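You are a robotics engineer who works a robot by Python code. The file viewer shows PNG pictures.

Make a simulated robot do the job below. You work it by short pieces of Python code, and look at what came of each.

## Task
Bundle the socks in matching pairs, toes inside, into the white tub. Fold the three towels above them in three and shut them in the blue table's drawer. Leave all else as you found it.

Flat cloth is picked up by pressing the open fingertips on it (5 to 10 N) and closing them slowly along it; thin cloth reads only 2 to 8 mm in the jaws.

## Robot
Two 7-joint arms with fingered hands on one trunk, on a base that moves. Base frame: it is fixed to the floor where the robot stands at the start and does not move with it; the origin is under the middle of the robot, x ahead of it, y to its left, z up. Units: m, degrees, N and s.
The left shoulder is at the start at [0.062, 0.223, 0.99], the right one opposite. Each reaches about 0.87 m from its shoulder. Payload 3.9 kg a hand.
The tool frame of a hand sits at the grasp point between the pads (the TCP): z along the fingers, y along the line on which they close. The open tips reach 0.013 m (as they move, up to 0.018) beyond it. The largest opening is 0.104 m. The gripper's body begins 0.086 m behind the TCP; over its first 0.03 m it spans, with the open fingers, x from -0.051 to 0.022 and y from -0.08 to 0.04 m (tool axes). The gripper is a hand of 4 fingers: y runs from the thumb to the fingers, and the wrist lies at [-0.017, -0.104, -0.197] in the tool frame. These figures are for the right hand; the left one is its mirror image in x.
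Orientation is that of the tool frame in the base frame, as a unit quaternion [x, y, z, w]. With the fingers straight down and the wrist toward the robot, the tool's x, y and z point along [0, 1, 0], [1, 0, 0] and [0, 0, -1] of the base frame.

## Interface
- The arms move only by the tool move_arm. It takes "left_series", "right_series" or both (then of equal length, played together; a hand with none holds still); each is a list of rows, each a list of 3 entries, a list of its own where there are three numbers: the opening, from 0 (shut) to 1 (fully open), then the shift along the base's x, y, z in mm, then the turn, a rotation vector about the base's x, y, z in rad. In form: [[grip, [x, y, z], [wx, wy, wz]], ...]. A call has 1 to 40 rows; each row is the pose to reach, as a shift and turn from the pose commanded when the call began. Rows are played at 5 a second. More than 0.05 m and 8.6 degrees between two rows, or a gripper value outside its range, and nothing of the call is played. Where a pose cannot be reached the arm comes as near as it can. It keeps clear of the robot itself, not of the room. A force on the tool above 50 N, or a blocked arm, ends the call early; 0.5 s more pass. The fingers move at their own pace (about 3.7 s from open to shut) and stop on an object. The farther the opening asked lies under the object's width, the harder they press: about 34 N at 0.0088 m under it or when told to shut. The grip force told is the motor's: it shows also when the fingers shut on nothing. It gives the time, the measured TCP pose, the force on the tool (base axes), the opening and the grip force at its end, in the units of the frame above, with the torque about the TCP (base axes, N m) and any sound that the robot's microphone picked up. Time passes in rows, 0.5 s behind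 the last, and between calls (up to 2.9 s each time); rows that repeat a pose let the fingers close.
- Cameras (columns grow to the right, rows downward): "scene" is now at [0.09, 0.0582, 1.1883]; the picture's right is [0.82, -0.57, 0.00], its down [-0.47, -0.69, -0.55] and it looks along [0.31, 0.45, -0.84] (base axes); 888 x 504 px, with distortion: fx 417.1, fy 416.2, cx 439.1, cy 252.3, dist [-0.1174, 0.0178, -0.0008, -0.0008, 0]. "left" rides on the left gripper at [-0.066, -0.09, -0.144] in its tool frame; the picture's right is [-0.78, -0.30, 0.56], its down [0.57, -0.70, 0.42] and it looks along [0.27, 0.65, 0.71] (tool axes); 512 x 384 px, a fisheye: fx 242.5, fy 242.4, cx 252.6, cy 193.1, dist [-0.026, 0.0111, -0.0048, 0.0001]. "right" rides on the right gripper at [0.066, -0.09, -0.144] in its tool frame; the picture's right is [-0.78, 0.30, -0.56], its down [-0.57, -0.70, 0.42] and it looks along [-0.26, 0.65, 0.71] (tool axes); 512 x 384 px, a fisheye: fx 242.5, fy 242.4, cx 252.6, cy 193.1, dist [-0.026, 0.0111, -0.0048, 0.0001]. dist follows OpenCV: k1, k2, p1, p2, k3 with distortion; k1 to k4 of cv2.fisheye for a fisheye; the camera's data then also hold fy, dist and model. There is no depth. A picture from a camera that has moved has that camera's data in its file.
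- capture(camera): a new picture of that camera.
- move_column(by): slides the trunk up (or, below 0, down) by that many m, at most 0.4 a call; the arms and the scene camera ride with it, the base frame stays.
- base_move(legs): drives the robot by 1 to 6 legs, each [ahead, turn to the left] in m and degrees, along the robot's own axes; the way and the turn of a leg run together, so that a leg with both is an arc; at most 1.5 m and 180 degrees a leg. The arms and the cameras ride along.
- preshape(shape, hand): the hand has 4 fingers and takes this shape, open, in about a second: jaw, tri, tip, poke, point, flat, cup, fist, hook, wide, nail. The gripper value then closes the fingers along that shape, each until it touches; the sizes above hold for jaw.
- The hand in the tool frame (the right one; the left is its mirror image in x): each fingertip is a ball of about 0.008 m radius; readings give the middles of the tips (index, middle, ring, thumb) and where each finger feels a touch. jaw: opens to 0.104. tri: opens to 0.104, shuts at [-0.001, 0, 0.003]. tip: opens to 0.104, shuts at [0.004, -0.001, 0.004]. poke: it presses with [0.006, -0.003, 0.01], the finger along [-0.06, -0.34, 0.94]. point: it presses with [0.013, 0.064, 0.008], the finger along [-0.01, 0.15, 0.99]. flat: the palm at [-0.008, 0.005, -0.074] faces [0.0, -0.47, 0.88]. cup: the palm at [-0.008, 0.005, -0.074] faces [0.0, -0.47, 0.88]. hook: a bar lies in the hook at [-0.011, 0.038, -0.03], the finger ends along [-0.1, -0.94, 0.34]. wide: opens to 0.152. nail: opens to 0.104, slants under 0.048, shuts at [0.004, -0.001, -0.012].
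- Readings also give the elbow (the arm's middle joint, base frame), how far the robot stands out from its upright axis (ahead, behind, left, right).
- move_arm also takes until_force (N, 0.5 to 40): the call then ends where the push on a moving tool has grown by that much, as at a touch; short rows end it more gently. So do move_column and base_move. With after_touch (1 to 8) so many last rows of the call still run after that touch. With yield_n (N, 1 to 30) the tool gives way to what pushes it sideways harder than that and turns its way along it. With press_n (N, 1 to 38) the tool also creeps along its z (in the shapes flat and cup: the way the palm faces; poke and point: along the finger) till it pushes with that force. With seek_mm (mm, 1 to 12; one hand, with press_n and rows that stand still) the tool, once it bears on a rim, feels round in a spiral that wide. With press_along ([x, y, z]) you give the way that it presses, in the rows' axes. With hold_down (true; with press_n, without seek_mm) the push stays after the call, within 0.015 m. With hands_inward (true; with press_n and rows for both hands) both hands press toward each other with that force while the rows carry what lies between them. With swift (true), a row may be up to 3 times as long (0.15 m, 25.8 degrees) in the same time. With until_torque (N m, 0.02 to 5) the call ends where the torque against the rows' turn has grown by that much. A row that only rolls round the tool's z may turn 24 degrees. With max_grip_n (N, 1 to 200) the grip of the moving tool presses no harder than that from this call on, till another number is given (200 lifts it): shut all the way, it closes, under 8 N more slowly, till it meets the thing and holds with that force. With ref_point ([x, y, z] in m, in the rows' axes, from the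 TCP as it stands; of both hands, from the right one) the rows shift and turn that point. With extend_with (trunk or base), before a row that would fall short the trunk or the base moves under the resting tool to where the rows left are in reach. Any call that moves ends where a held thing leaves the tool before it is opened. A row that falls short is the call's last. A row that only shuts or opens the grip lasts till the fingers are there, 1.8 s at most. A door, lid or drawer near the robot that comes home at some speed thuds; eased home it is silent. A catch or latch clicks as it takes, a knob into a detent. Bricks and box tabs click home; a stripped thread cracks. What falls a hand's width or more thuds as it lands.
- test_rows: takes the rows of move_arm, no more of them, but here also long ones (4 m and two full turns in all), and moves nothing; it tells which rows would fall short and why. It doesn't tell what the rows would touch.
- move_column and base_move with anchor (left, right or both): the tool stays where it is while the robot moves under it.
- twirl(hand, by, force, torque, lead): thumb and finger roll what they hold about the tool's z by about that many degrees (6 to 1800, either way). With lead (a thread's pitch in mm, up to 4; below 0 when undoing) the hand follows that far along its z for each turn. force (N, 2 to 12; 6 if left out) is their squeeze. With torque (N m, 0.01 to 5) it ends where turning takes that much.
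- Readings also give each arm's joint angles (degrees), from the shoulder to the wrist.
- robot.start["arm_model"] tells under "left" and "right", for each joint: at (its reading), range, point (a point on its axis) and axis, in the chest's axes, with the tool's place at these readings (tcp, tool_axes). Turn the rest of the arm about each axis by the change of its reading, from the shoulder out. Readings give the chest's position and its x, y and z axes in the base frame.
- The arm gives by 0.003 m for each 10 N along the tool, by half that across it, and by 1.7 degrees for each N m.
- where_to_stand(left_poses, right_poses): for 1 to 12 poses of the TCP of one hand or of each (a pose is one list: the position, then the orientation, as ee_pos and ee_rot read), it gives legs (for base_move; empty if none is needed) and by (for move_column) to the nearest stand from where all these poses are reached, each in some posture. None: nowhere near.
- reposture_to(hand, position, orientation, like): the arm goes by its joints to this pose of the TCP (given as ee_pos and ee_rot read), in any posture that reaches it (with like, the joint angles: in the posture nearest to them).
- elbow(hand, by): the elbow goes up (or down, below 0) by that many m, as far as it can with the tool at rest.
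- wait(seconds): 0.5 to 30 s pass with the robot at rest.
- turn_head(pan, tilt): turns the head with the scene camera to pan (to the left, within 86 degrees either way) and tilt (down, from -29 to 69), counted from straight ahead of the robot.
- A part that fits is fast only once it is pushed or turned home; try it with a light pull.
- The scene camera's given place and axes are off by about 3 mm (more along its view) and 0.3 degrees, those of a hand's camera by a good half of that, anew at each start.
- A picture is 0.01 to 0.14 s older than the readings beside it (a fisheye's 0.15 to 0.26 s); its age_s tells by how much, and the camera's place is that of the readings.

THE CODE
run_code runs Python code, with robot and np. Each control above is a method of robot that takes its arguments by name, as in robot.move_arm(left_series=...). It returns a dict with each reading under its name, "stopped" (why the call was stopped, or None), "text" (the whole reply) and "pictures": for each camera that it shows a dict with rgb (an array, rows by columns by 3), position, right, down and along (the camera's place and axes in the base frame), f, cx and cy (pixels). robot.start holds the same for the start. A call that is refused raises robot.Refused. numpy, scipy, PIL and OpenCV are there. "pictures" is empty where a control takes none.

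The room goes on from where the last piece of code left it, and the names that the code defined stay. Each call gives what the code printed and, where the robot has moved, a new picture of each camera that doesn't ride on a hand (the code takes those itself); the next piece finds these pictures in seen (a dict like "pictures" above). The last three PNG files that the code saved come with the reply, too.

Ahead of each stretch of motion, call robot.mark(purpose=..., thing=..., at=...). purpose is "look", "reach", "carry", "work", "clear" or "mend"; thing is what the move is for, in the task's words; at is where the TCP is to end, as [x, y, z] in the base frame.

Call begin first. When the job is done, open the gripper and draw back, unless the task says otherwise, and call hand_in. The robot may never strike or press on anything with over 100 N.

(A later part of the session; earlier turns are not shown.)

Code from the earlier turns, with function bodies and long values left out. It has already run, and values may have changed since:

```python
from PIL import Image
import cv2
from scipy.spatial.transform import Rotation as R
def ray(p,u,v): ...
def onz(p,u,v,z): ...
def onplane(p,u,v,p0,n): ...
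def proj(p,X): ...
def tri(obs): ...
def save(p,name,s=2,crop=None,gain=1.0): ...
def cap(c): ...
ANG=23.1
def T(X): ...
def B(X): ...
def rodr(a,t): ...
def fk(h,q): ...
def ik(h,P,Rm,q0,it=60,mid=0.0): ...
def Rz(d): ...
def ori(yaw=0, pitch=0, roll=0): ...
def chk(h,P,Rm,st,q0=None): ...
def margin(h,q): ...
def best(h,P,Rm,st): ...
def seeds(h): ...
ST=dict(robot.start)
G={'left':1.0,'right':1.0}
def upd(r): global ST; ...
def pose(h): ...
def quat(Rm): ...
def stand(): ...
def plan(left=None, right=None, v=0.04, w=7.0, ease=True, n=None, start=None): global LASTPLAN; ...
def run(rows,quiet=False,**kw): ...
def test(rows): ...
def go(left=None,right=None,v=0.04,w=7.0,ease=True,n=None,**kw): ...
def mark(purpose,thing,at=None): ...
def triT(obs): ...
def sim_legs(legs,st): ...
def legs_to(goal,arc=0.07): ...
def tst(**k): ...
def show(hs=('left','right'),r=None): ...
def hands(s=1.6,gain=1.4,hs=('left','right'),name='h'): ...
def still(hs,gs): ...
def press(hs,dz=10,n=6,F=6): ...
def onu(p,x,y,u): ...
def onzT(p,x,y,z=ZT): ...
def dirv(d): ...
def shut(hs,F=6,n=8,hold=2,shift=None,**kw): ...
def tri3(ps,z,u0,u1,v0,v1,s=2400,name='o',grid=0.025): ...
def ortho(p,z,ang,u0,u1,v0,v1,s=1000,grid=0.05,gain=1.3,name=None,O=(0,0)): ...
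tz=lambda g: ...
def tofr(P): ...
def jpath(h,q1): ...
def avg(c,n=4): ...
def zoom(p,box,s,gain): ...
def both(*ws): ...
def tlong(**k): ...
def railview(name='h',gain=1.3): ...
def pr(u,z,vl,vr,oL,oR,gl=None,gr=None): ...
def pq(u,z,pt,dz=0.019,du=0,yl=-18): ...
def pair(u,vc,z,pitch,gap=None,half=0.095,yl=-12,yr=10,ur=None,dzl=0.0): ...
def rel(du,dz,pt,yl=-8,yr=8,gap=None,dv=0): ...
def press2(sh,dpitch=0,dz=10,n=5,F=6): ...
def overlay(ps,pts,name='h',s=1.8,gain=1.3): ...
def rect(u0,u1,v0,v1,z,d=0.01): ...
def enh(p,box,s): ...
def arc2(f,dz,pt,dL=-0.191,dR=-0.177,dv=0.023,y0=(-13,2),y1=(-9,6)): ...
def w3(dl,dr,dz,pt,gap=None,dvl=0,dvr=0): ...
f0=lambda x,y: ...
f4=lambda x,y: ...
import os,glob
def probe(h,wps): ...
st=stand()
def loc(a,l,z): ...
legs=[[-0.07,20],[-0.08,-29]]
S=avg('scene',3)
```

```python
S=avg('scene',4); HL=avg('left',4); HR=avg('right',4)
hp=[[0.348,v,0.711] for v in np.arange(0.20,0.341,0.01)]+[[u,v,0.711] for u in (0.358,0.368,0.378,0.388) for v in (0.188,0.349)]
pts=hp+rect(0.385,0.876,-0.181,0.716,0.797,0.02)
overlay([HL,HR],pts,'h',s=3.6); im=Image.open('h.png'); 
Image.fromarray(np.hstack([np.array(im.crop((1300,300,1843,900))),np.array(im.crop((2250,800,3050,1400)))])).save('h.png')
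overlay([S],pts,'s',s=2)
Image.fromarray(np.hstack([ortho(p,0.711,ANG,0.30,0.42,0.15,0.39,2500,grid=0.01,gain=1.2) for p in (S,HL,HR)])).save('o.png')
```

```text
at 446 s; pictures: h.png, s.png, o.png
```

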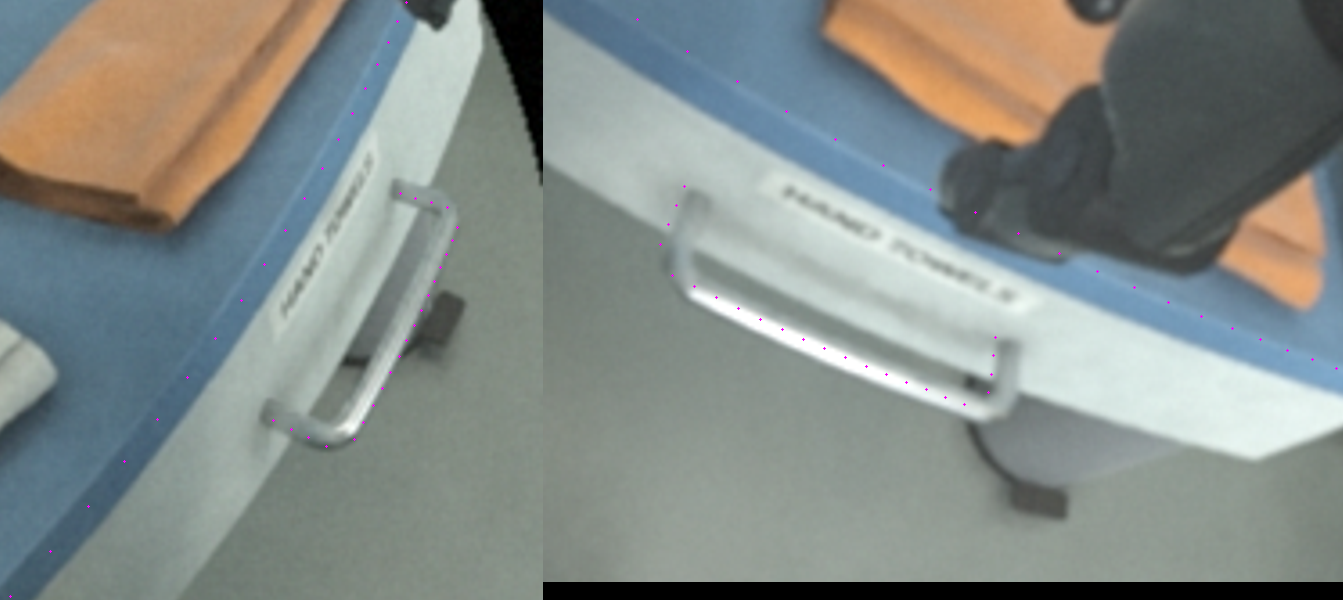

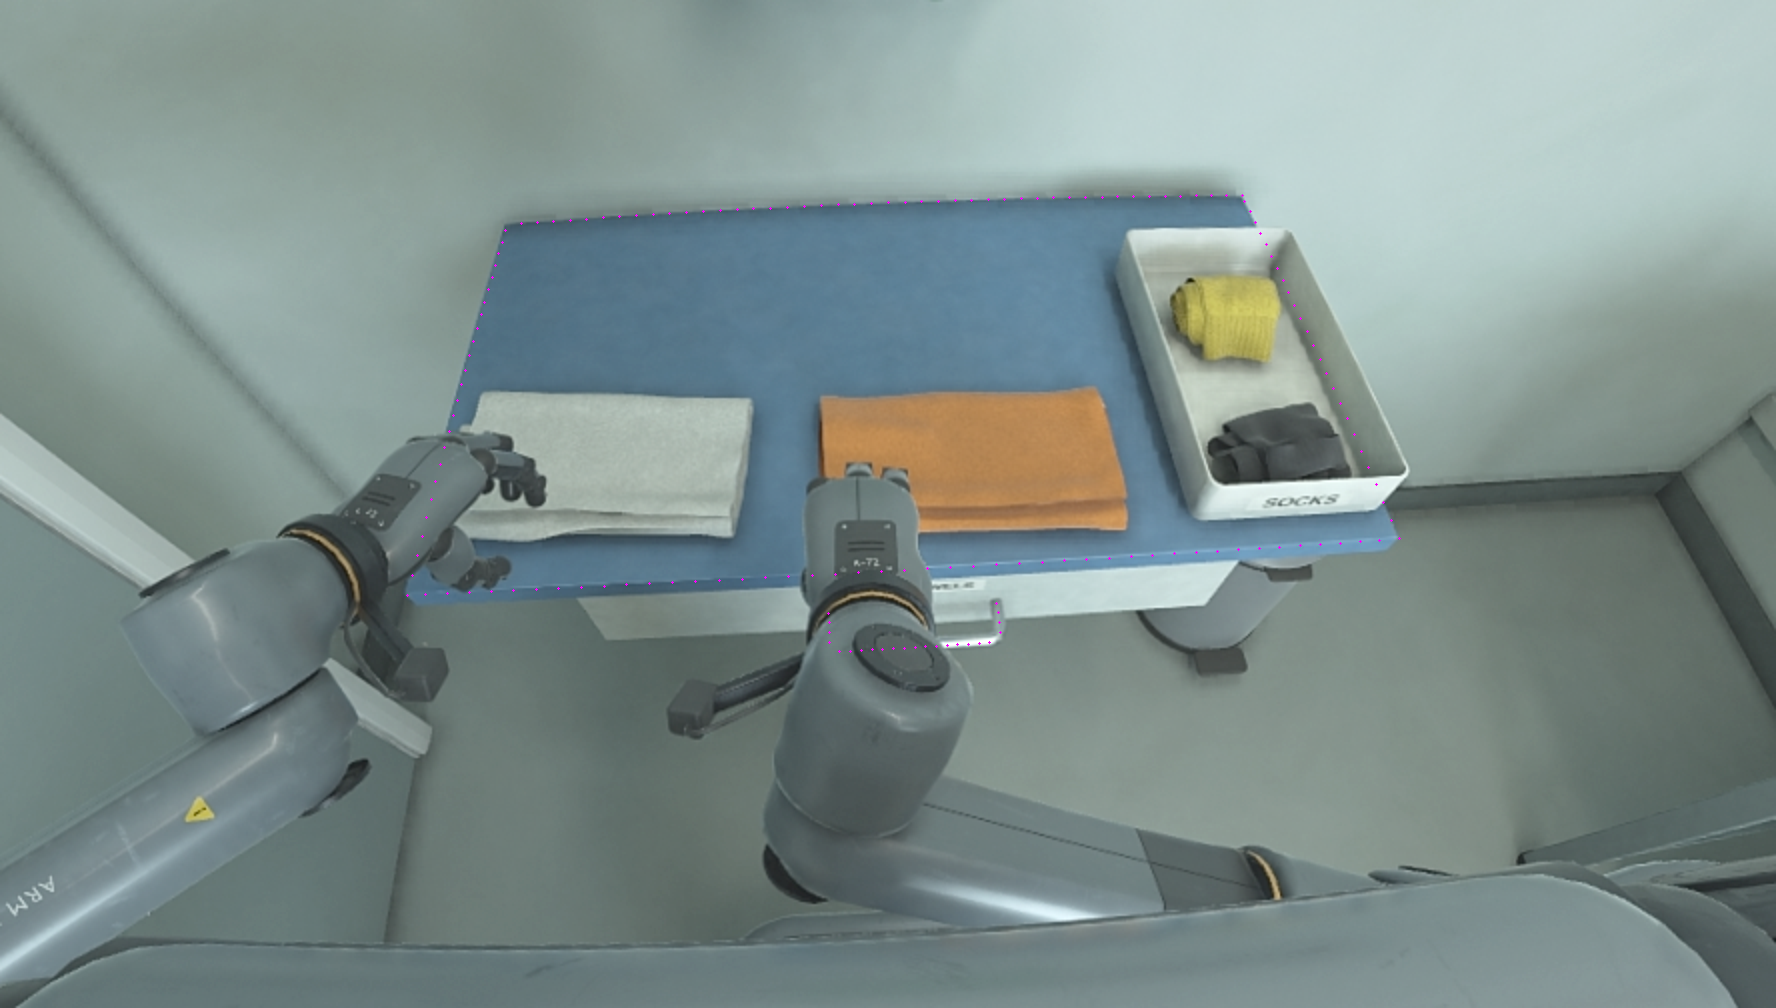

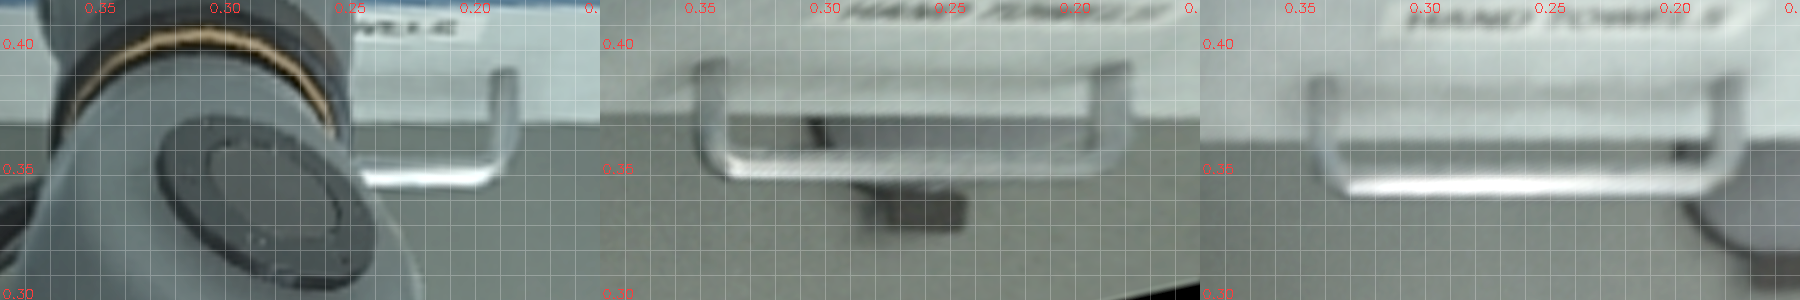

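```python
Rh=ori(0,27); zt=Rh[:,2]; yt=Rh[:,1]
BAR=np.array([0.347,0.271,0.711]); PG=BAR+0.010*zt-0.002*yt
g=0.027/0.152
W=[((0.305,0.28,0.80),ori(0,25),g),(PG-0.032*zt,Rh,g)]
tst(right=W); print(probe('right',W+[(PG,Rh),(PG-[0.12,0,0],Rh),(PG-[0.23,0,0],Rh),(PG-[0.25,0,0],Rh)]))
mark('reach','drawer handle',PG-0.032*zt)
go(right=W,v=0.035)
HL=avg('left',3); HR=avg('right',3)
overlay([HL,HR],hp,'h')
```

```text
7 ['every row is in reach']
["right hand would fall short: row 6 (row 6: the arm would meet the robot's body; short by 0.018 m and 0.0 degrees; the last pose is in reach with the trunk moved by 0.2 m; with extend_with the robot looks for a place from which the rows are in reach)"]
t 448.6 stopped: None stand [-0.064, 0.326, -0.6, 1.239]
right [0.3353 0.2711 0.73  ] ypr [-0.  27.2 -0. ] F [ 0.1 -0.   0.4] gap 0.0247 gf 0.1 q [2, 34, -73, 95, -61, -62, 108] el [ 0.02 -0.04  0.98]
   tips [[0.0094, 0.0202, 0.004], [-0.0106, 0.0209, 0.0041], [-0.0314, 0.0224, -0.0004], [-0.0005, -0.0224, 0.0034]]
at 449 s; pictures: scene, h.png
```

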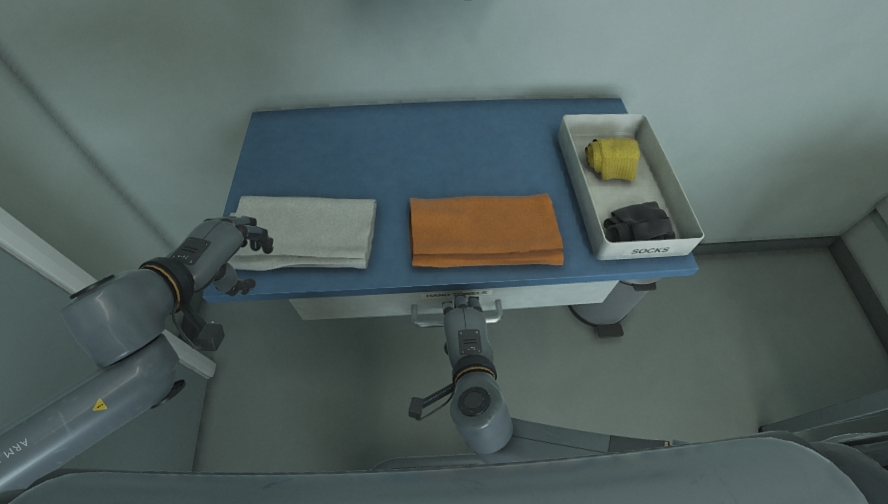

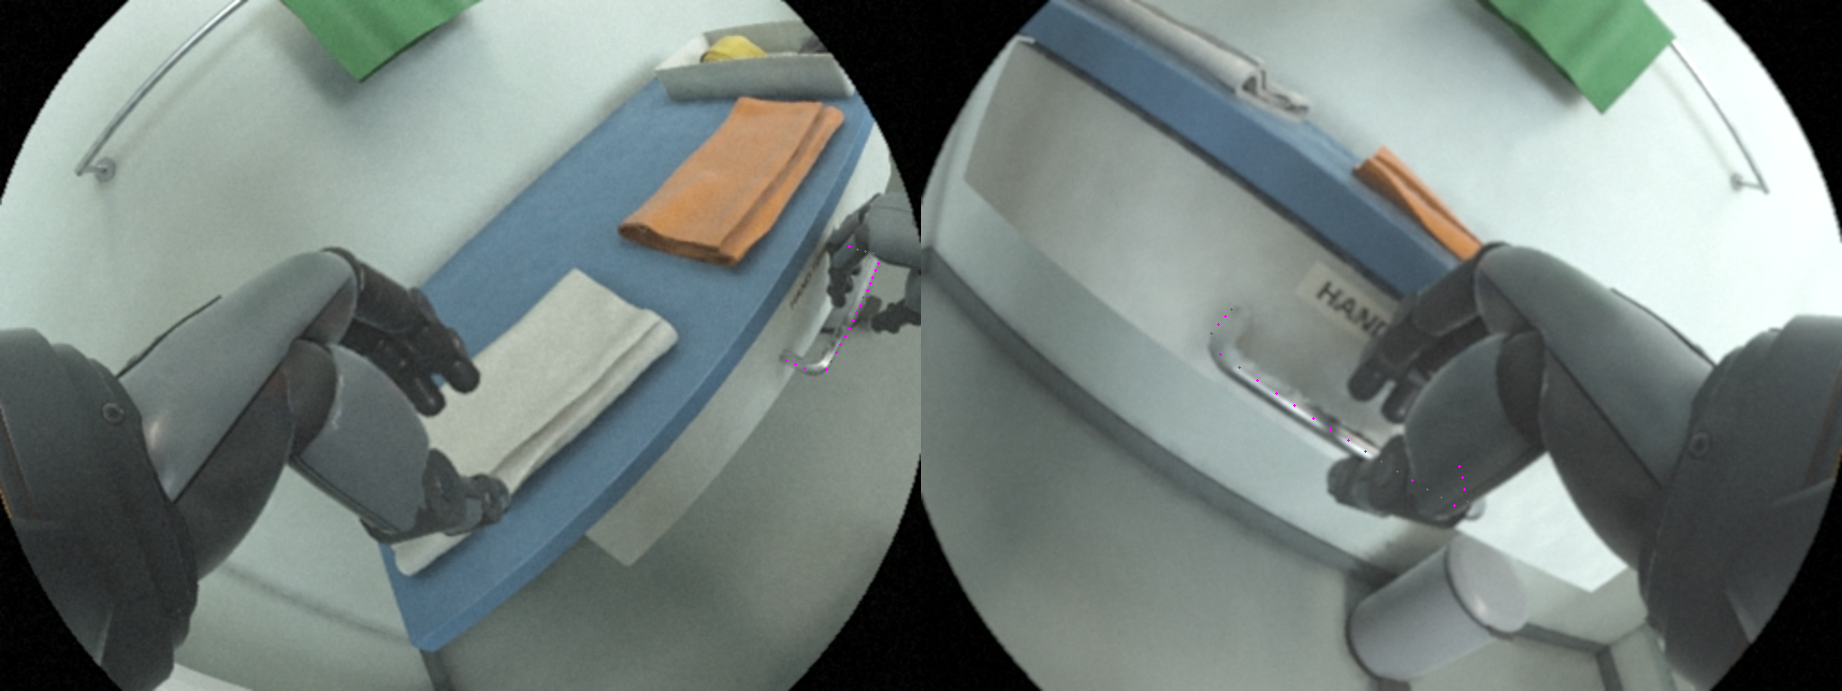

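```python
HR=avg('right',10); HL=avg('left',10)
a=zoom(HR,(90,0,320,150),5.5,1.1); b=zoom(HL,(335,45,475,155),7.5,1.7)
Image.fromarray(np.hstack([a[:825],b[:825]])).save('h.png')
```

```text
at 449 s; pictures: none, as the robot has not moved
```

View /workdir/runs/start0/h.png

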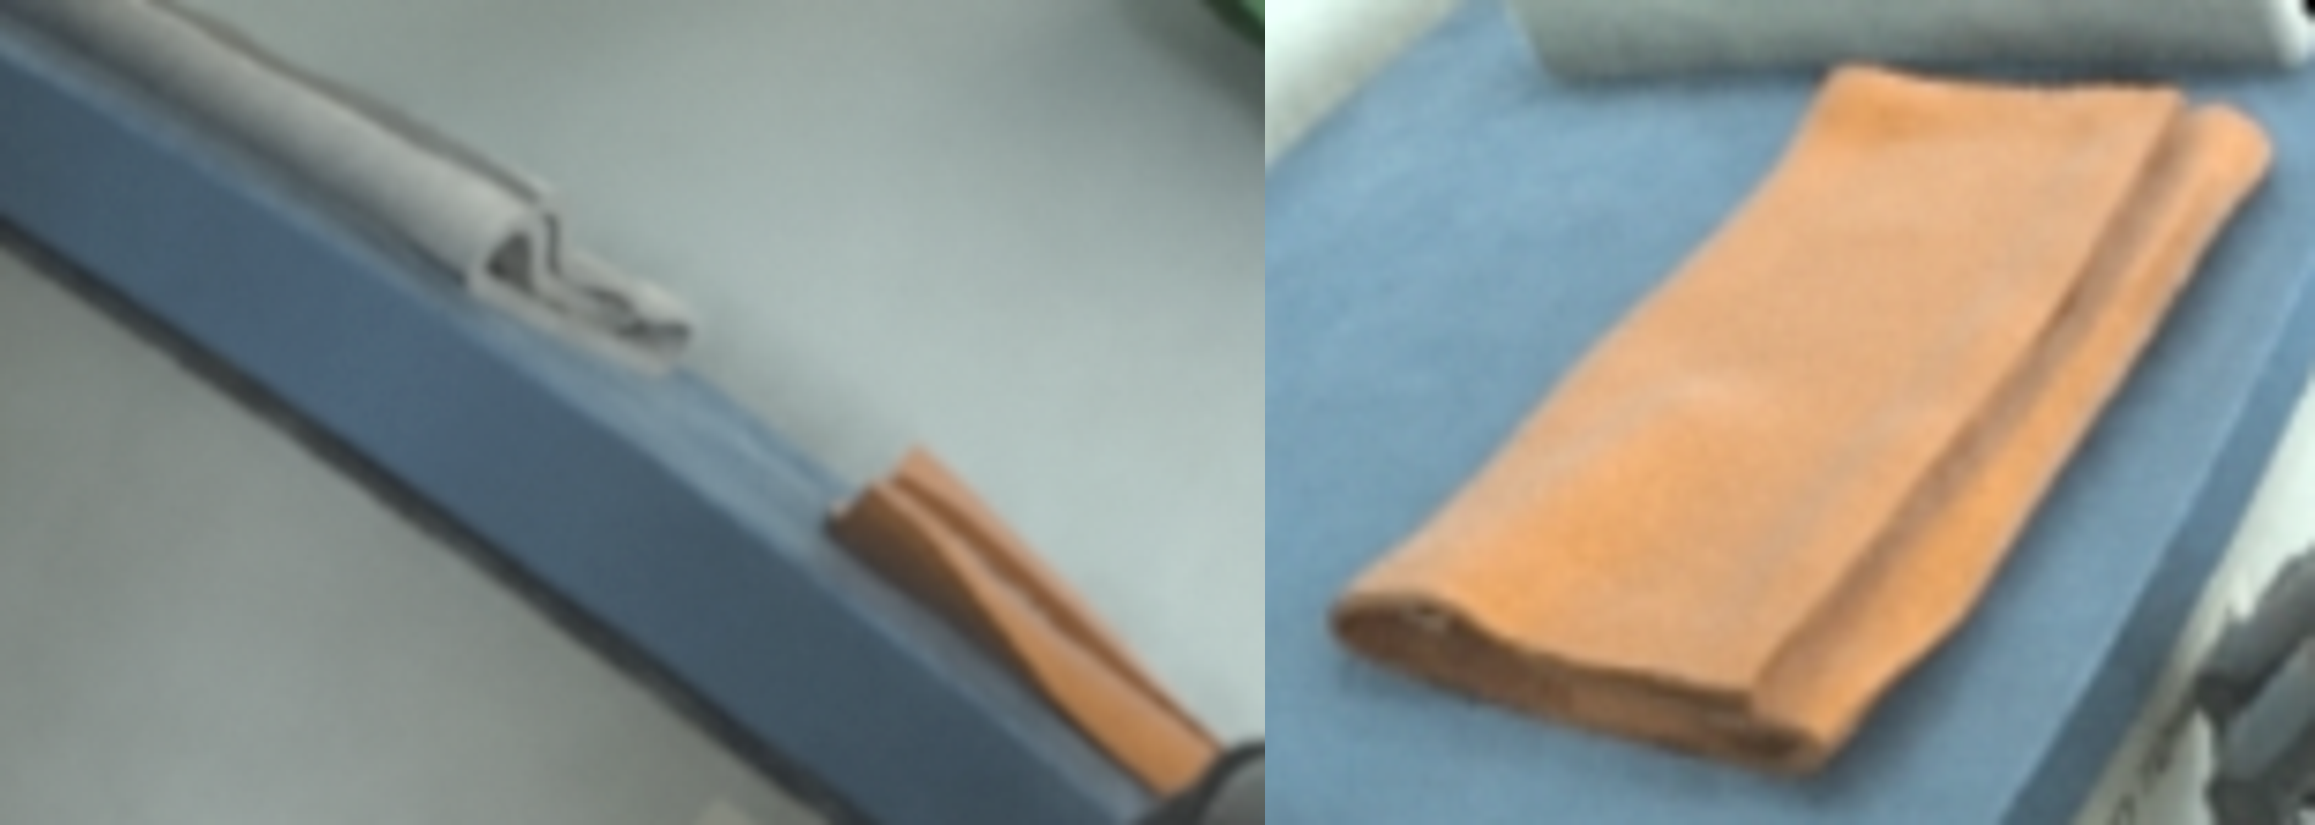

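View /workdir/runs/start0

```text
435M	/workdir/runs/start0
688K	/workdir/runs/start0/h.png
1.2M	/workdir/runs/start0/ha.png
744K	/workdir/runs/start0/left.png
4.0K	/workdir/runs/start0/now.json
392K	/workdir/runs/start0/o.png
988K	/workdir/runs/start0/o0.png
728K	/workdir/runs/start0/o1.png
226M	/workdir/runs/start0/pics
4.0K	/workdir/runs/start0/pics/000_left.json
292K	/workdir/runs/start0/pics/000_left.png
4.0K	/workdir/runs/start0/pics/000_right.json
260K	/workdir/runs/start0/pics/000_right.png
4.0K	/workdir/runs/start0/pics/000_scene.json
496K	/workdir/runs/start0/pics/000_scene.png
4.0K	/workdir/runs/start0/pics/001_scene.json
496K	/workdir/runs/start0/pics/001_scene.png
4.0K	/workdir/runs/start0/pics/002_left.json
292K	/workdir/runs/start0/pics/002_left.png
4.0K	/workdir/runs/start0/pics/003_right.json
260K	/workdir/runs/start0/pics/003_right.png
4.0K	/workdir/runs/start0/pics/004_left.json
296K	/workdir/runs/start0/pics/004_left.png
4.0K	/workdir/runs/start0/pics/005_right.json
260K	/workdir/runs/start0/pics/005_right.png
4.0K	/workdir/runs/start0/pics/007_scene.json
476K	/workdir/runs/start0/pics/007_scene.png
4.0K	/workdir/runs/start0/pics/009_scene.json
488K	/workdir/runs/start0/pics/009_scene.png
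4.0K	/workdir/runs/start0/pics/012_scene.json
492K	/workdir/runs/start0/pics/012_scene.png
4.0K	/workdir/runs/start0/pics/014_scene.json
492K	/workdir/runs/start0/pics/014_scene.png
4.0K	/workdir/runs/start0/pics/017_scene.json
476K	/workdir/runs/start0/pics/017_scene.png
4.0K	/workdir/runs/start0/pics/020_scene.json
496K	/workdir/runs/start0/pics/020_scene.png
4.0K	/workdir/runs/start0/pics/021_scene.json
496K	/workdir/runs/start0/pics/021_scene.png
4.0K	/workdir/runs/start0/pics/030_scene.json
496K	/workdir/runs/start0/pics/030_scene.png
4.0K	/workdir/runs/start0/pics/032_left.json
288K	/workdir/runs/start0/pics/032_left.png
4.0K	/workdir/runs/start0/pics/033_right.json
268K	/workdir/runs/start0/pics/033_right.png
4.0K	/workdir/runs/start0/pics/034_scene.json
488K	/workdir/runs/start0/pics/034_scene.png
4.0K	/workdir/runs/start0/pics/037_left.json
288K	/workdir/runs/start0/pics/037_left.png
4.0K	/workdir/runs/start0/pics/038_right.json
268K	/workdir/runs/start0/pics/038_right.png
4.0K	/workdir/runs/start0/pics/039_scene.json
488K	/workdir/runs/start0/pics/039_scene.png
4.0K	/workdir/runs/start0/pics/041_left.json
288K	/workdir/runs/start0/pics/041_left.png
4.0K	/workdir/runs/start0/pics/042_right.json
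268K	/workdir/runs/start0/pics/042_right.png
4.0K	/workdir/runs/start0/pics/043_scene.json
496K	/workdir/runs/start0/pics/043_scene.png
4.0K	/workdir/runs/start0/pics/045_left.json
288K	/workdir/runs/start0/pics/045_left.png
4.0K	/workdir/runs/start0/pics/046_right.json
260K	/workdir/runs/start0/pics/046_right.png
4.0K	/workdir/runs/start0/pics/047_scene.json
484K	/workdir/runs/start0/pics/047_scene.png
4.0K	/workdir/runs/start0/pics/050_scene.json
492K	/workdir/runs/start0/pics/050_scene.png
4.0K	/workdir/runs/start0/pics/051_left.json
288K	/workdir/runs/start0/pics/051_left.png
4.0K	/workdir/runs/start0/pics/052_right.json
268K	/workdir/runs/start0/pics/052_right.png
4.0K	/workdir/runs/start0/pics/053_scene.json
492K	/workdir/runs/start0/pics/053_scene.png
4.0K	/workdir/runs/start0/pics/056_scene.json
492K	/workdir/runs/start0/pics/056_scene.png
4.0K	/workdir/runs/start0/pics/060_left.json
288K	/workdir/runs/start0/pics/060_left.png
4.0K	/workdir/runs/start0/pics/061_right.json
272K	/workdir/runs/start0/pics/061_right.png
4.0K	/workdir/runs/start0/pics/062_scene.json
484K	/workdir/runs/start0/pics/062_scene.png
4.0K	/workdir/runs/start0/pics/064_left.json
292K	/workdir/runs/start0/pics/064_left.png
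4.0K	/workdir/runs/start0/pics/065_right.json
268K	/workdir/runs/start0/pics/065_right.png
4.0K	/workdir/runs/start0/pics/066_scene.json
480K	/workdir/runs/start0/pics/066_scene.png
4.0K	/workdir/runs/start0/pics/068_left.json
292K	/workdir/runs/start0/pics/068_left.png
4.0K	/workdir/runs/start0/pics/069_right.json
272K	/workdir/runs/start0/pics/069_right.png
4.0K	/workdir/runs/start0/pics/072_left.json
292K	/workdir/runs/start0/pics/072_left.png
4.0K	/workdir/runs/start0/pics/073_right.json
268K	/workdir/runs/start0/pics/073_right.png
4.0K	/workdir/runs/start0/pics/074_scene.json
484K	/workdir/runs/start0/pics/074_scene.png
4.0K	/workdir/runs/start0/pics/075_scene.json
484K	/workdir/runs/start0/pics/075_scene.png
4.0K	/workdir/runs/start0/pics/080_left.json
288K	/workdir/runs/start0/pics/080_left.png
4.0K	/workdir/runs/start0/pics/081_right.json
272K	/workdir/runs/start0/pics/081_right.png
4.0K	/workdir/runs/start0/pics/082_scene.json
480K	/workdir/runs/start0/pics/082_scene.png
4.0K	/workdir/runs/start0/pics/084_left.json
288K	/workdir/runs/start0/pics/084_left.png
4.0K	/workdir/runs/start0/pics/085_right.json
268K	/workdir/runs/start0/pics/085_right.png
4.0K	/workdir/runs/start0/pics/086_scene.json
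484K	/workdir/runs/start0/pics/086_scene.png
4.0K	/workdir/runs/start0/pics/088_left.json
288K	/workdir/runs/start0/pics/088_left.png
4.0K	/workdir/runs/start0/pics/089_right.json
268K	/workdir/runs/start0/pics/089_right.png
4.0K	/workdir/runs/start0/pics/090_scene.json
484K	/workdir/runs/start0/pics/090_scene.png
4.0K	/workdir/runs/start0/pics/091_scene.json
484K	/workdir/runs/start0/pics/091_scene.png
4.0K	/workdir/runs/start0/pics/096_left.json
288K	/workdir/runs/start0/pics/096_left.png
4.0K	/workdir/runs/start0/pics/097_right.json
268K	/workdir/runs/start0/pics/097_right.png
4.0K	/workdir/runs/start0/pics/098_scene.json
480K	/workdir/runs/start0/pics/098_scene.png
4.0K	/workdir/runs/start0/pics/100_left.json
292K	/workdir/runs/start0/pics/100_left.png
4.0K	/workdir/runs/start0/pics/101_right.json
268K	/workdir/runs/start0/pics/101_right.png
4.0K	/workdir/runs/start0/pics/102_scene.json
480K	/workdir/runs/start0/pics/102_scene.png
4.0K	/workdir/runs/start0/pics/105_left.json
288K	/workdir/runs/start0/pics/105_left.png
4.0K	/workdir/runs/start0/pics/106_right.json
268K	/workdir/runs/start0/pics/106_right.png
4.0K	/workdir/runs/start0/pics/107_scene.json
480K	/workdir/runs/start0/pics/107_scene.png
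4.0K	/workdir/runs/start0/pics/108_scene.json
484K	/workdir/runs/start0/pics/108_scene.png
4.0K	/workdir/runs/start0/pics/111_left.json
292K	/workdir/runs/start0/pics/111_left.png
4.0K	/workdir/runs/start0/pics/112_right.json
260K	/workdir/runs/start0/pics/112_right.png
4.0K	/workdir/runs/start0/pics/113_scene.json
480K	/workdir/runs/start0/pics/113_scene.png
4.0K	/workdir/runs/start0/pics/116_left.json
292K	/workdir/runs/start0/pics/116_left.png
4.0K	/workdir/runs/start0/pics/117_right.json
256K	/workdir/runs/start0/pics/117_right.png
4.0K	/workdir/runs/start0/pics/118_scene.json
480K	/workdir/runs/start0/pics/118_scene.png
4.0K	/workdir/runs/start0/pics/121_left.json
288K	/workdir/runs/start0/pics/121_left.png
4.0K	/workdir/runs/start0/pics/122_right.json
264K	/workdir/runs/start0/pics/122_right.png
4.0K	/workdir/runs/start0/pics/123_scene.json
480K	/workdir/runs/start0/pics/123_scene.png
4.0K	/workdir/runs/start0/pics/125_left.json
288K	/workdir/runs/start0/pics/125_left.png
4.0K	/workdir/runs/start0/pics/126_right.json
264K	/workdir/runs/start0/pics/126_right.png
4.0K	/workdir/runs/start0/pics/127_scene.json
476K	/workdir/runs/start0/pics/127_scene.png
4.0K	/workdir/runs/start0/pics/130_left.json
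288K	/workdir/runs/start0/pics/130_left.png
4.0K	/workdir/runs/start0/pics/131_right.json
272K	/workdir/runs/start0/pics/131_right.png
4.0K	/workdir/runs/start0/pics/133_scene.json
480K	/workdir/runs/start0/pics/133_scene.png
4.0K	/workdir/runs/start0/pics/134_scene.json
480K	/workdir/runs/start0/pics/134_scene.png
4.0K	/workdir/runs/start0/pics/136_scene.json
480K	/workdir/runs/start0/pics/136_scene.png
4.0K	/workdir/runs/start0/pics/140_left.json
284K	/workdir/runs/start0/pics/140_left.png
4.0K	/workdir/runs/start0/pics/141_right.json
252K	/workdir/runs/start0/pics/141_right.png
4.0K	/workdir/runs/start0/pics/142_scene.json
484K	/workdir/runs/start0/pics/142_scene.png
< truncated lines 180-1122 >
292K	/workdir/runs/start0/pics/760_left.png
4.0K	/workdir/runs/start0/pics/761_left.json
292K	/workdir/runs/start0/pics/761_left.png
4.0K	/workdir/runs/start0/pics/762_right.json
268K	/workdir/runs/start0/pics/762_right.png
4.0K	/workdir/runs/start0/pics/763_right.json
272K	/workdir/runs/start0/pics/763_right.png
4.0K	/workdir/runs/start0/pics/764_right.json
268K	/workdir/runs/start0/pics/764_right.png
4.0K	/workdir/runs/start0/pics/765_scene.json
472K	/workdir/runs/start0/pics/765_scene.png
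4.0K	/workdir/runs/start0/pics/769_scene.json
476K	/workdir/runs/start0/pics/769_scene.png
4.0K	/workdir/runs/start0/pics/770_scene.json
476K	/workdir/runs/start0/pics/770_scene.png
4.0K	/workdir/runs/start0/pics/771_scene.json
476K	/workdir/runs/start0/pics/771_scene.png
4.0K	/workdir/runs/start0/pics/772_scene.json
476K	/workdir/runs/start0/pics/772_scene.png
4.0K	/workdir/runs/start0/pics/773_left.json
292K	/workdir/runs/start0/pics/773_left.png
4.0K	/workdir/runs/start0/pics/774_left.json
292K	/workdir/runs/start0/pics/774_left.png
4.0K	/workdir/runs/start0/pics/775_left.json
292K	/workdir/runs/start0/pics/775_left.png
4.0K	/workdir/runs/start0/pics/776_right.json
268K	/workdir/runs/start0/pics/776_right.png
4.0K	/workdir/runs/start0/pics/777_right.json
268K	/workdir/runs/start0/pics/777_right.png
4.0K	/workdir/runs/start0/pics/778_right.json
268K	/workdir/runs/start0/pics/778_right.png
4.0K	/workdir/runs/start0/pics/779_scene.json
476K	/workdir/runs/start0/pics/779_scene.png
4.0K	/workdir/runs/start0/pics/780_left.json
292K	/workdir/runs/start0/pics/780_left.png
4.0K	/workdir/runs/start0/pics/781_left.json
292K	/workdir/runs/start0/pics/781_left.png
4.0K	/workdir/runs/start0/pics/782_left.json
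292K	/workdir/runs/start0/pics/782_left.png
4.0K	/workdir/runs/start0/pics/783_left.json
292K	/workdir/runs/start0/pics/783_left.png
4.0K	/workdir/runs/start0/pics/784_left.json
292K	/workdir/runs/start0/pics/784_left.png
4.0K	/workdir/runs/start0/pics/785_left.json
292K	/workdir/runs/start0/pics/785_left.png
4.0K	/workdir/runs/start0/pics/786_left.json
292K	/workdir/runs/start0/pics/786_left.png
4.0K	/workdir/runs/start0/pics/787_left.json
292K	/workdir/runs/start0/pics/787_left.png
4.0K	/workdir/runs/start0/pics/788_left.json
292K	/workdir/runs/start0/pics/788_left.png
4.0K	/workdir/runs/start0/pics/789_left.json
292K	/workdir/runs/start0/pics/789_left.png
4.0K	/workdir/runs/start0/pics/790_right.json
268K	/workdir/runs/start0/pics/790_right.png
4.0K	/workdir/runs/start0/pics/791_right.json
272K	/workdir/runs/start0/pics/791_right.png
4.0K	/workdir/runs/start0/pics/792_right.json
268K	/workdir/runs/start0/pics/792_right.png
4.0K	/workdir/runs/start0/pics/793_right.json
268K	/workdir/runs/start0/pics/793_right.png
4.0K	/workdir/runs/start0/pics/794_right.json
272K	/workdir/runs/start0/pics/794_right.png
4.0K	/workdir/runs/start0/pics/795_right.json
268K	/workdir/runs/start0/pics/795_right.png
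4.0K	/workdir/runs/start0/pics/796_right.json
268K	/workdir/runs/start0/pics/796_right.png
4.0K	/workdir/runs/start0/pics/797_right.json
268K	/workdir/runs/start0/pics/797_right.png
4.0K	/workdir/runs/start0/pics/799_scene.json
480K	/workdir/runs/start0/pics/799_scene.png
4.0K	/workdir/runs/start0/pics/800_scene.json
480K	/workdir/runs/start0/pics/800_scene.png
4.0K	/workdir/runs/start0/pics/801_scene.json
480K	/workdir/runs/start0/pics/801_scene.png
4.0K	/workdir/runs/start0/pics/802_scene.json
480K	/workdir/runs/start0/pics/802_scene.png
4.0K	/workdir/runs/start0/pics/806_scene.json
480K	/workdir/runs/start0/pics/806_scene.png
4.0K	/workdir/runs/start0/pics/812_scene.json
480K	/workdir/runs/start0/pics/812_scene.png
4.0K	/workdir/runs/start0/pics/815_scene.json
468K	/workdir/runs/start0/pics/815_scene.png
4.0K	/workdir/runs/start0/pics/816_scene.json
468K	/workdir/runs/start0/pics/816_scene.png
4.0K	/workdir/runs/start0/pics/817_scene.json
468K	/workdir/runs/start0/pics/817_scene.png
4.0K	/workdir/runs/start0/pics/818_left.json
296K	/workdir/runs/start0/pics/818_left.png
4.0K	/workdir/runs/start0/pics/819_right.json
272K	/workdir/runs/start0/pics/819_right.png
4.0K	/workdir/runs/start0/pics/820_scene.json
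468K	/workdir/runs/start0/pics/820_scene.png
4.0K	/workdir/runs/start0/pics/821_scene.json
468K	/workdir/runs/start0/pics/821_scene.png
4.0K	/workdir/runs/start0/pics/822_scene.json
468K	/workdir/runs/start0/pics/822_scene.png
4.0K	/workdir/runs/start0/pics/823_scene.json
468K	/workdir/runs/start0/pics/823_scene.png
4.0K	/workdir/runs/start0/pics/824_scene.json
468K	/workdir/runs/start0/pics/824_scene.png
4.0K	/workdir/runs/start0/pics/825_left.json
296K	/workdir/runs/start0/pics/825_left.png
4.0K	/workdir/runs/start0/pics/826_left.json
296K	/workdir/runs/start0/pics/826_left.png
4.0K	/workdir/runs/start0/pics/827_left.json
296K	/workdir/runs/start0/pics/827_left.png
4.0K	/workdir/runs/start0/pics/828_left.json
296K	/workdir/runs/start0/pics/828_left.png
4.0K	/workdir/runs/start0/pics/829_right.json
272K	/workdir/runs/start0/pics/829_right.png
4.0K	/workdir/runs/start0/pics/830_right.json
272K	/workdir/runs/start0/pics/830_right.png
4.0K	/workdir/runs/start0/pics/831_right.json
272K	/workdir/runs/start0/pics/831_right.png
4.0K	/workdir/runs/start0/pics/832_right.json
272K	/workdir/runs/start0/pics/832_right.png
4.0K	/workdir/runs/start0/pics/836_left.json
300K	/workdir/runs/start0/pics/836_left.png
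4.0K	/workdir/runs/start0/pics/837_left.json
296K	/workdir/runs/start0/pics/837_left.png
4.0K	/workdir/runs/start0/pics/838_left.json
296K	/workdir/runs/start0/pics/838_left.png
4.0K	/workdir/runs/start0/pics/839_right.json
272K	/workdir/runs/start0/pics/839_right.png
4.0K	/workdir/runs/start0/pics/840_right.json
268K	/workdir/runs/start0/pics/840_right.png
4.0K	/workdir/runs/start0/pics/841_right.json
268K	/workdir/runs/start0/pics/841_right.png
4.0K	/workdir/runs/start0/pics/842_scene.json
464K	/workdir/runs/start0/pics/842_scene.png
4.0K	/workdir/runs/start0/pics/843_right.json
268K	/workdir/runs/start0/pics/843_right.png
4.0K	/workdir/runs/start0/pics/844_right.json
268K	/workdir/runs/start0/pics/844_right.png
4.0K	/workdir/runs/start0/pics/845_right.json
268K	/workdir/runs/start0/pics/845_right.png
4.0K	/workdir/runs/start0/pics/846_right.json
272K	/workdir/runs/start0/pics/846_right.png
4.0K	/workdir/runs/start0/pics/847_right.json
268K	/workdir/runs/start0/pics/847_right.png
4.0K	/workdir/runs/start0/pics/848_right.json
268K	/workdir/runs/start0/pics/848_right.png
4.0K	/workdir/runs/start0/pics/849_right.json
268K	/workdir/runs/start0/pics/849_right.png
4.0K	/workdir/runs/start0/pics/850_right.json
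268K	/workdir/runs/start0/pics/850_right.png
4.0K	/workdir/runs/start0/pics/851_right.json
268K	/workdir/runs/start0/pics/851_right.png
4.0K	/workdir/runs/start0/pics/852_right.json
268K	/workdir/runs/start0/pics/852_right.png
4.0K	/workdir/runs/start0/pics/853_left.json
296K	/workdir/runs/start0/pics/853_left.png
4.0K	/workdir/runs/start0/pics/854_left.json
296K	/workdir/runs/start0/pics/854_left.png
4.0K	/workdir/runs/start0/pics/855_left.json
296K	/workdir/runs/start0/pics/855_left.png
4.0K	/workdir/runs/start0/pics/856_left.json
296K	/workdir/runs/start0/pics/856_left.png
4.0K	/workdir/runs/start0/pics/857_left.json
296K	/workdir/runs/start0/pics/857_left.png
4.0K	/workdir/runs/start0/pics/858_left.json
296K	/workdir/runs/start0/pics/858_left.png
4.0K	/workdir/runs/start0/pics/859_left.json
296K	/workdir/runs/start0/pics/859_left.png
4.0K	/workdir/runs/start0/pics/860_left.json
296K	/workdir/runs/start0/pics/860_left.png
4.0K	/workdir/runs/start0/pics/861_left.json
296K	/workdir/runs/start0/pics/861_left.png
4.0K	/workdir/runs/start0/pics/862_left.json
296K	/workdir/runs/start0/pics/862_left.png
0	/workdir/runs/start0/printed.txt
644K	/workdir/runs/start0/right.png
960K	/workdir/runs/start0/s.png
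1.3M	/workdir/runs/start0/s0.png
1.1M	/workdir/runs/start0/s1.png
1.2M	/workdir/runs/start0/s3.png
508K	/workdir/runs/start0/sc.png
656K	/workdir/runs/start0/z.png
```

```python
S=avg('scene',12)
o=ortho(S,0.812,ANG,0.39,0.61,0.04,0.38,3000,grid=0,gain=1.0).astype(float)
r_=o[...,0]; lo,hi=np.percentile(r_[150:520,160:880],[1,99.8]); Image.fromarray((np.clip((r_-lo+5)/(hi-lo+8),0,1)*255).astype(np.uint8)).save('o.png')
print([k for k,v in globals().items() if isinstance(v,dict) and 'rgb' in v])
```

```text
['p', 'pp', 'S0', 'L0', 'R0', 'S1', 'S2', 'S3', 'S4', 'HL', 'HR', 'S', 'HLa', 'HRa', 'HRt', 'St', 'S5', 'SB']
at 449 s; pictures: o.png
```

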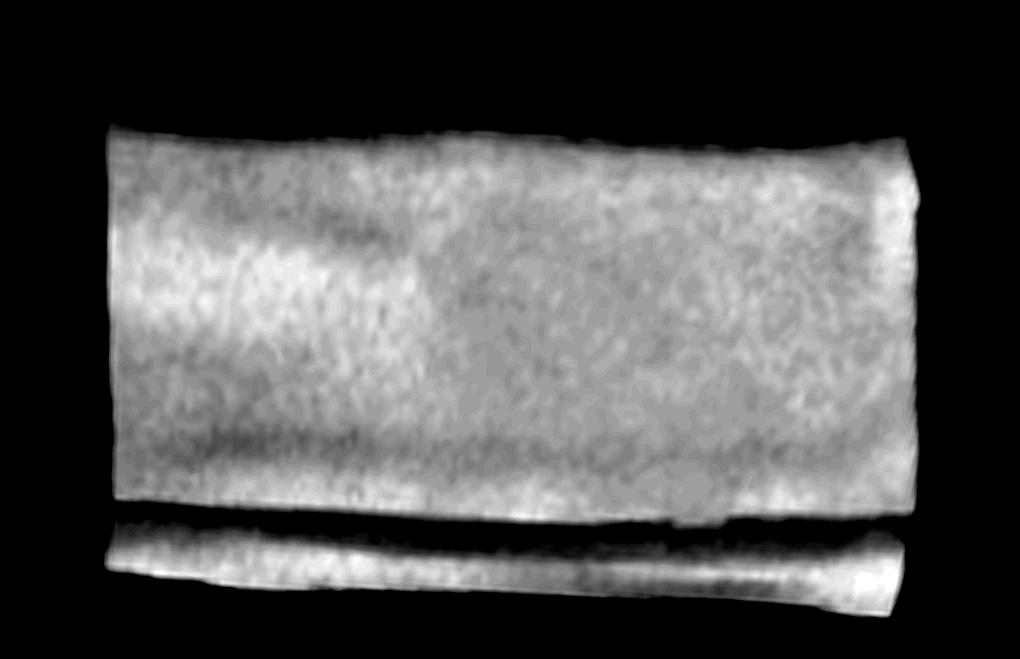

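```python
fs=sorted(glob.glob('/workdir/runs/start0/pics/*_scene.png'))
idx=[int(os.path.basename(f)[:3]) for f in fs]
sel=[f for f,i in zip(fs,idx) if 330<i<520]
print([os.path.basename(f)[:3] for f in sel])
ims=[]; last=None
for f in sel:
    im=cv2.cvtColor(cv2.imread(f),cv2.COLOR_BGR2RGB); sm=cv2.resize(im,(296,168),interpolation=cv2.INTER_AREA)
    if last is not None and np.abs(sm.astype(int)-last).mean()<1.5: continue
    last=sm.astype(int); sm=sm.copy(); cv2.putText(sm,os.path.basename(f)[:3],(4,16),0,0.6,(255,255,0),2); ims.append(sm)
while len(ims)%6: ims.append(np.zeros_like(ims[0]))
Image.fromarray(np.vstack([np.hstack(ims[i:i+6]) for i in range(0,len(ims),6)])).save('z.png')
```

```text
['331', '332', '343', '344', '345', '346', '347', '369', '376', '380', '385', '386', '393', '398', '402', '403', '407', '408', '412', '413', '415', '420', '421', '426', '427', '434', '439', '440', '445', '446', '449', '450', '451', '452', '455', '459', '466', '471', '475', '476', '477', '478', '484', '490', '491', '492', '493', '494', '502', '509', '510', '511', '512', '513', '514']
at 449 s; pictures: z.png
```

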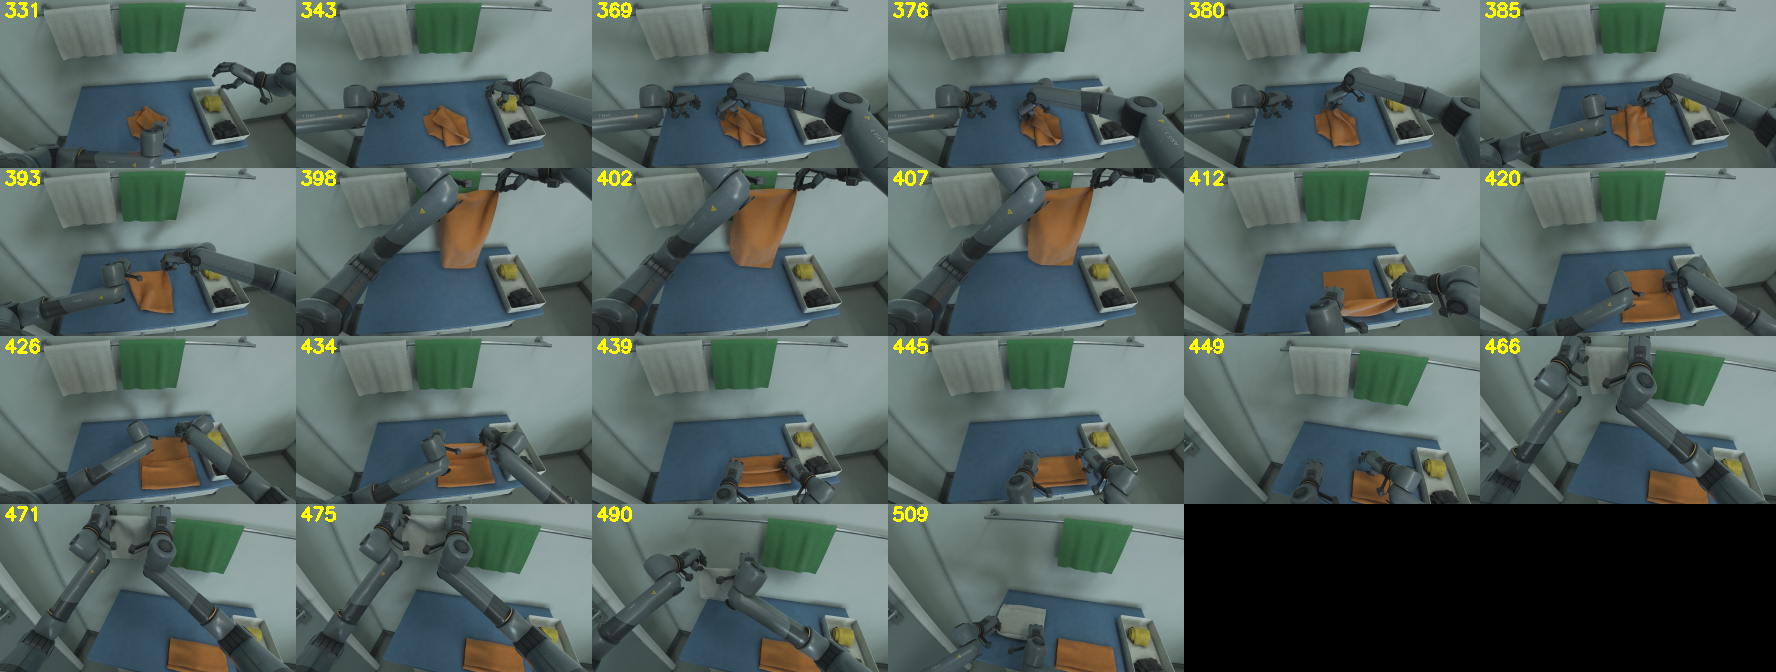

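```python
ld=lambda n: {'rgb':cv2.cvtColor(cv2.imread('/workdir/runs/start0/pics/%s.png'%n),cv2.COLOR_BGR2RGB)}
print([os.path.basename(f) for f in sorted(glob.glob('/workdir/runs/start0/pics/4[23]*.png'))])
a=zoom(ld('426_scene'),(400,290,630,475),4.2,1.5); b=zoom(ld('434_scene'),(400,290,630,475),4.2,1.5)
Image.fromarray(np.hstack([a,b])).save('z.png')
```

```text
['420_scene.png', '421_scene.png', '424_left.png', '425_right.png', '426_scene.png', '427_scene.png', '432_left.png', '433_right.png', '434_scene.png', '437_left.png', '438_right.png', '439_scene.png']
at 449 s; pictures: z.png
```

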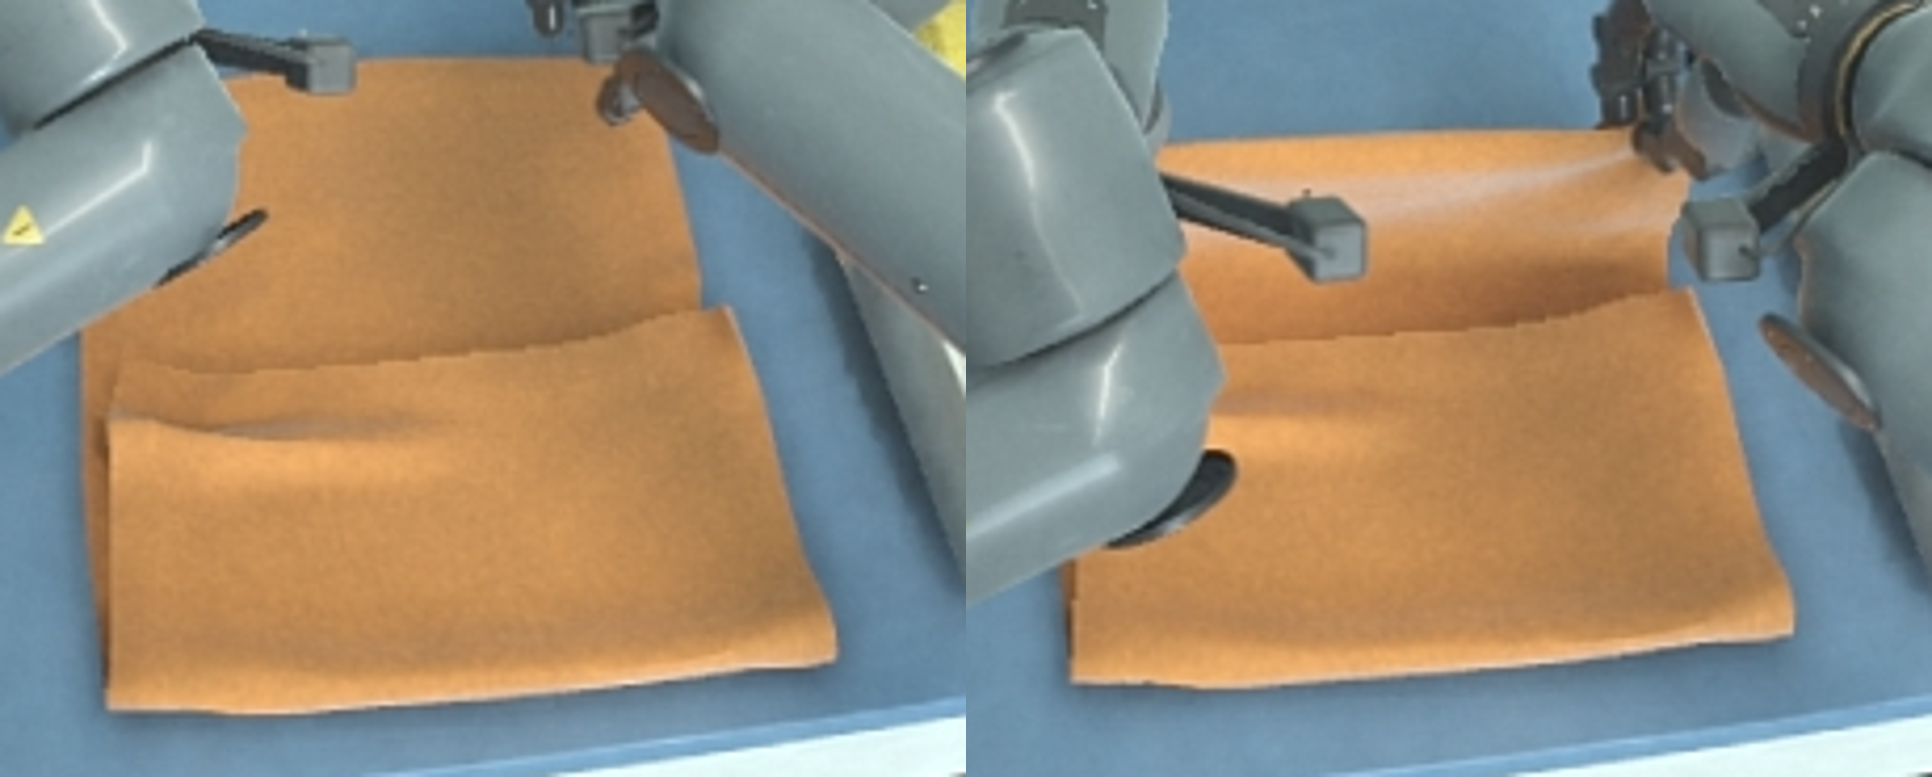

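```python
mark('reach','drawer handle',PG)
go(right=[(PG,Rh,g)],n=3,ease=False,until_force=8)
if ST['stopped'] is None:
    run({'right_series':[[0.0,[0,0,0],[0,0,0]]]},max_grip_n=30)
    hands(1.8,1.3);
```

```text
t 450.2 stopped: None stand [-0.064, 0.326, -0.6, 1.239]
right [0.3495 0.2706 0.7013] ypr [ 0.  27.1 -0.1] F [ 0.1 -0.   0.3] gap 0.025 gf 0.0 q [4, 31, -73, 87, -62, -59, 112] el [ 0.03 -0.02  0.98]
   tips [[0.0094, 0.0202, 0.004], [-0.0106, 0.0209, 0.0041], [-0.0314, 0.0224, -0.0004], [-0.0005, -0.0224, 0.0034]]
t 451.5 stopped: None stand [-0.064, 0.326, -0.6, 1.239]
right [0.3505 0.2706 0.7009] ypr [ 0.  27.1 -0.1] F [2.8 0.3 0.2] gap 0.0 gf 29.8 q [4, 31, -73, 87, -62, -59, 112] el [ 0.03 -0.02  0.98]
   tips [[0.0073, 0.0058, 0.004], [-0.0109, 0.0041, 0.003], [-0.0294, 0.0059, 0.0013], [-0.0001, -0.0046, 0.0017]]
  | left_mean force: [0.16, -0.36, -0.14]
  | right_mean force: [0.97, 0.4, 0.52]
  | right_touch: [[0.0084, 0.008, -0.0121], -, [-0.0302, 0.0055, -0.0075], [0.0014, -0.0015, -0.0063]]
at 452 s; pictures: scene, h.png
```

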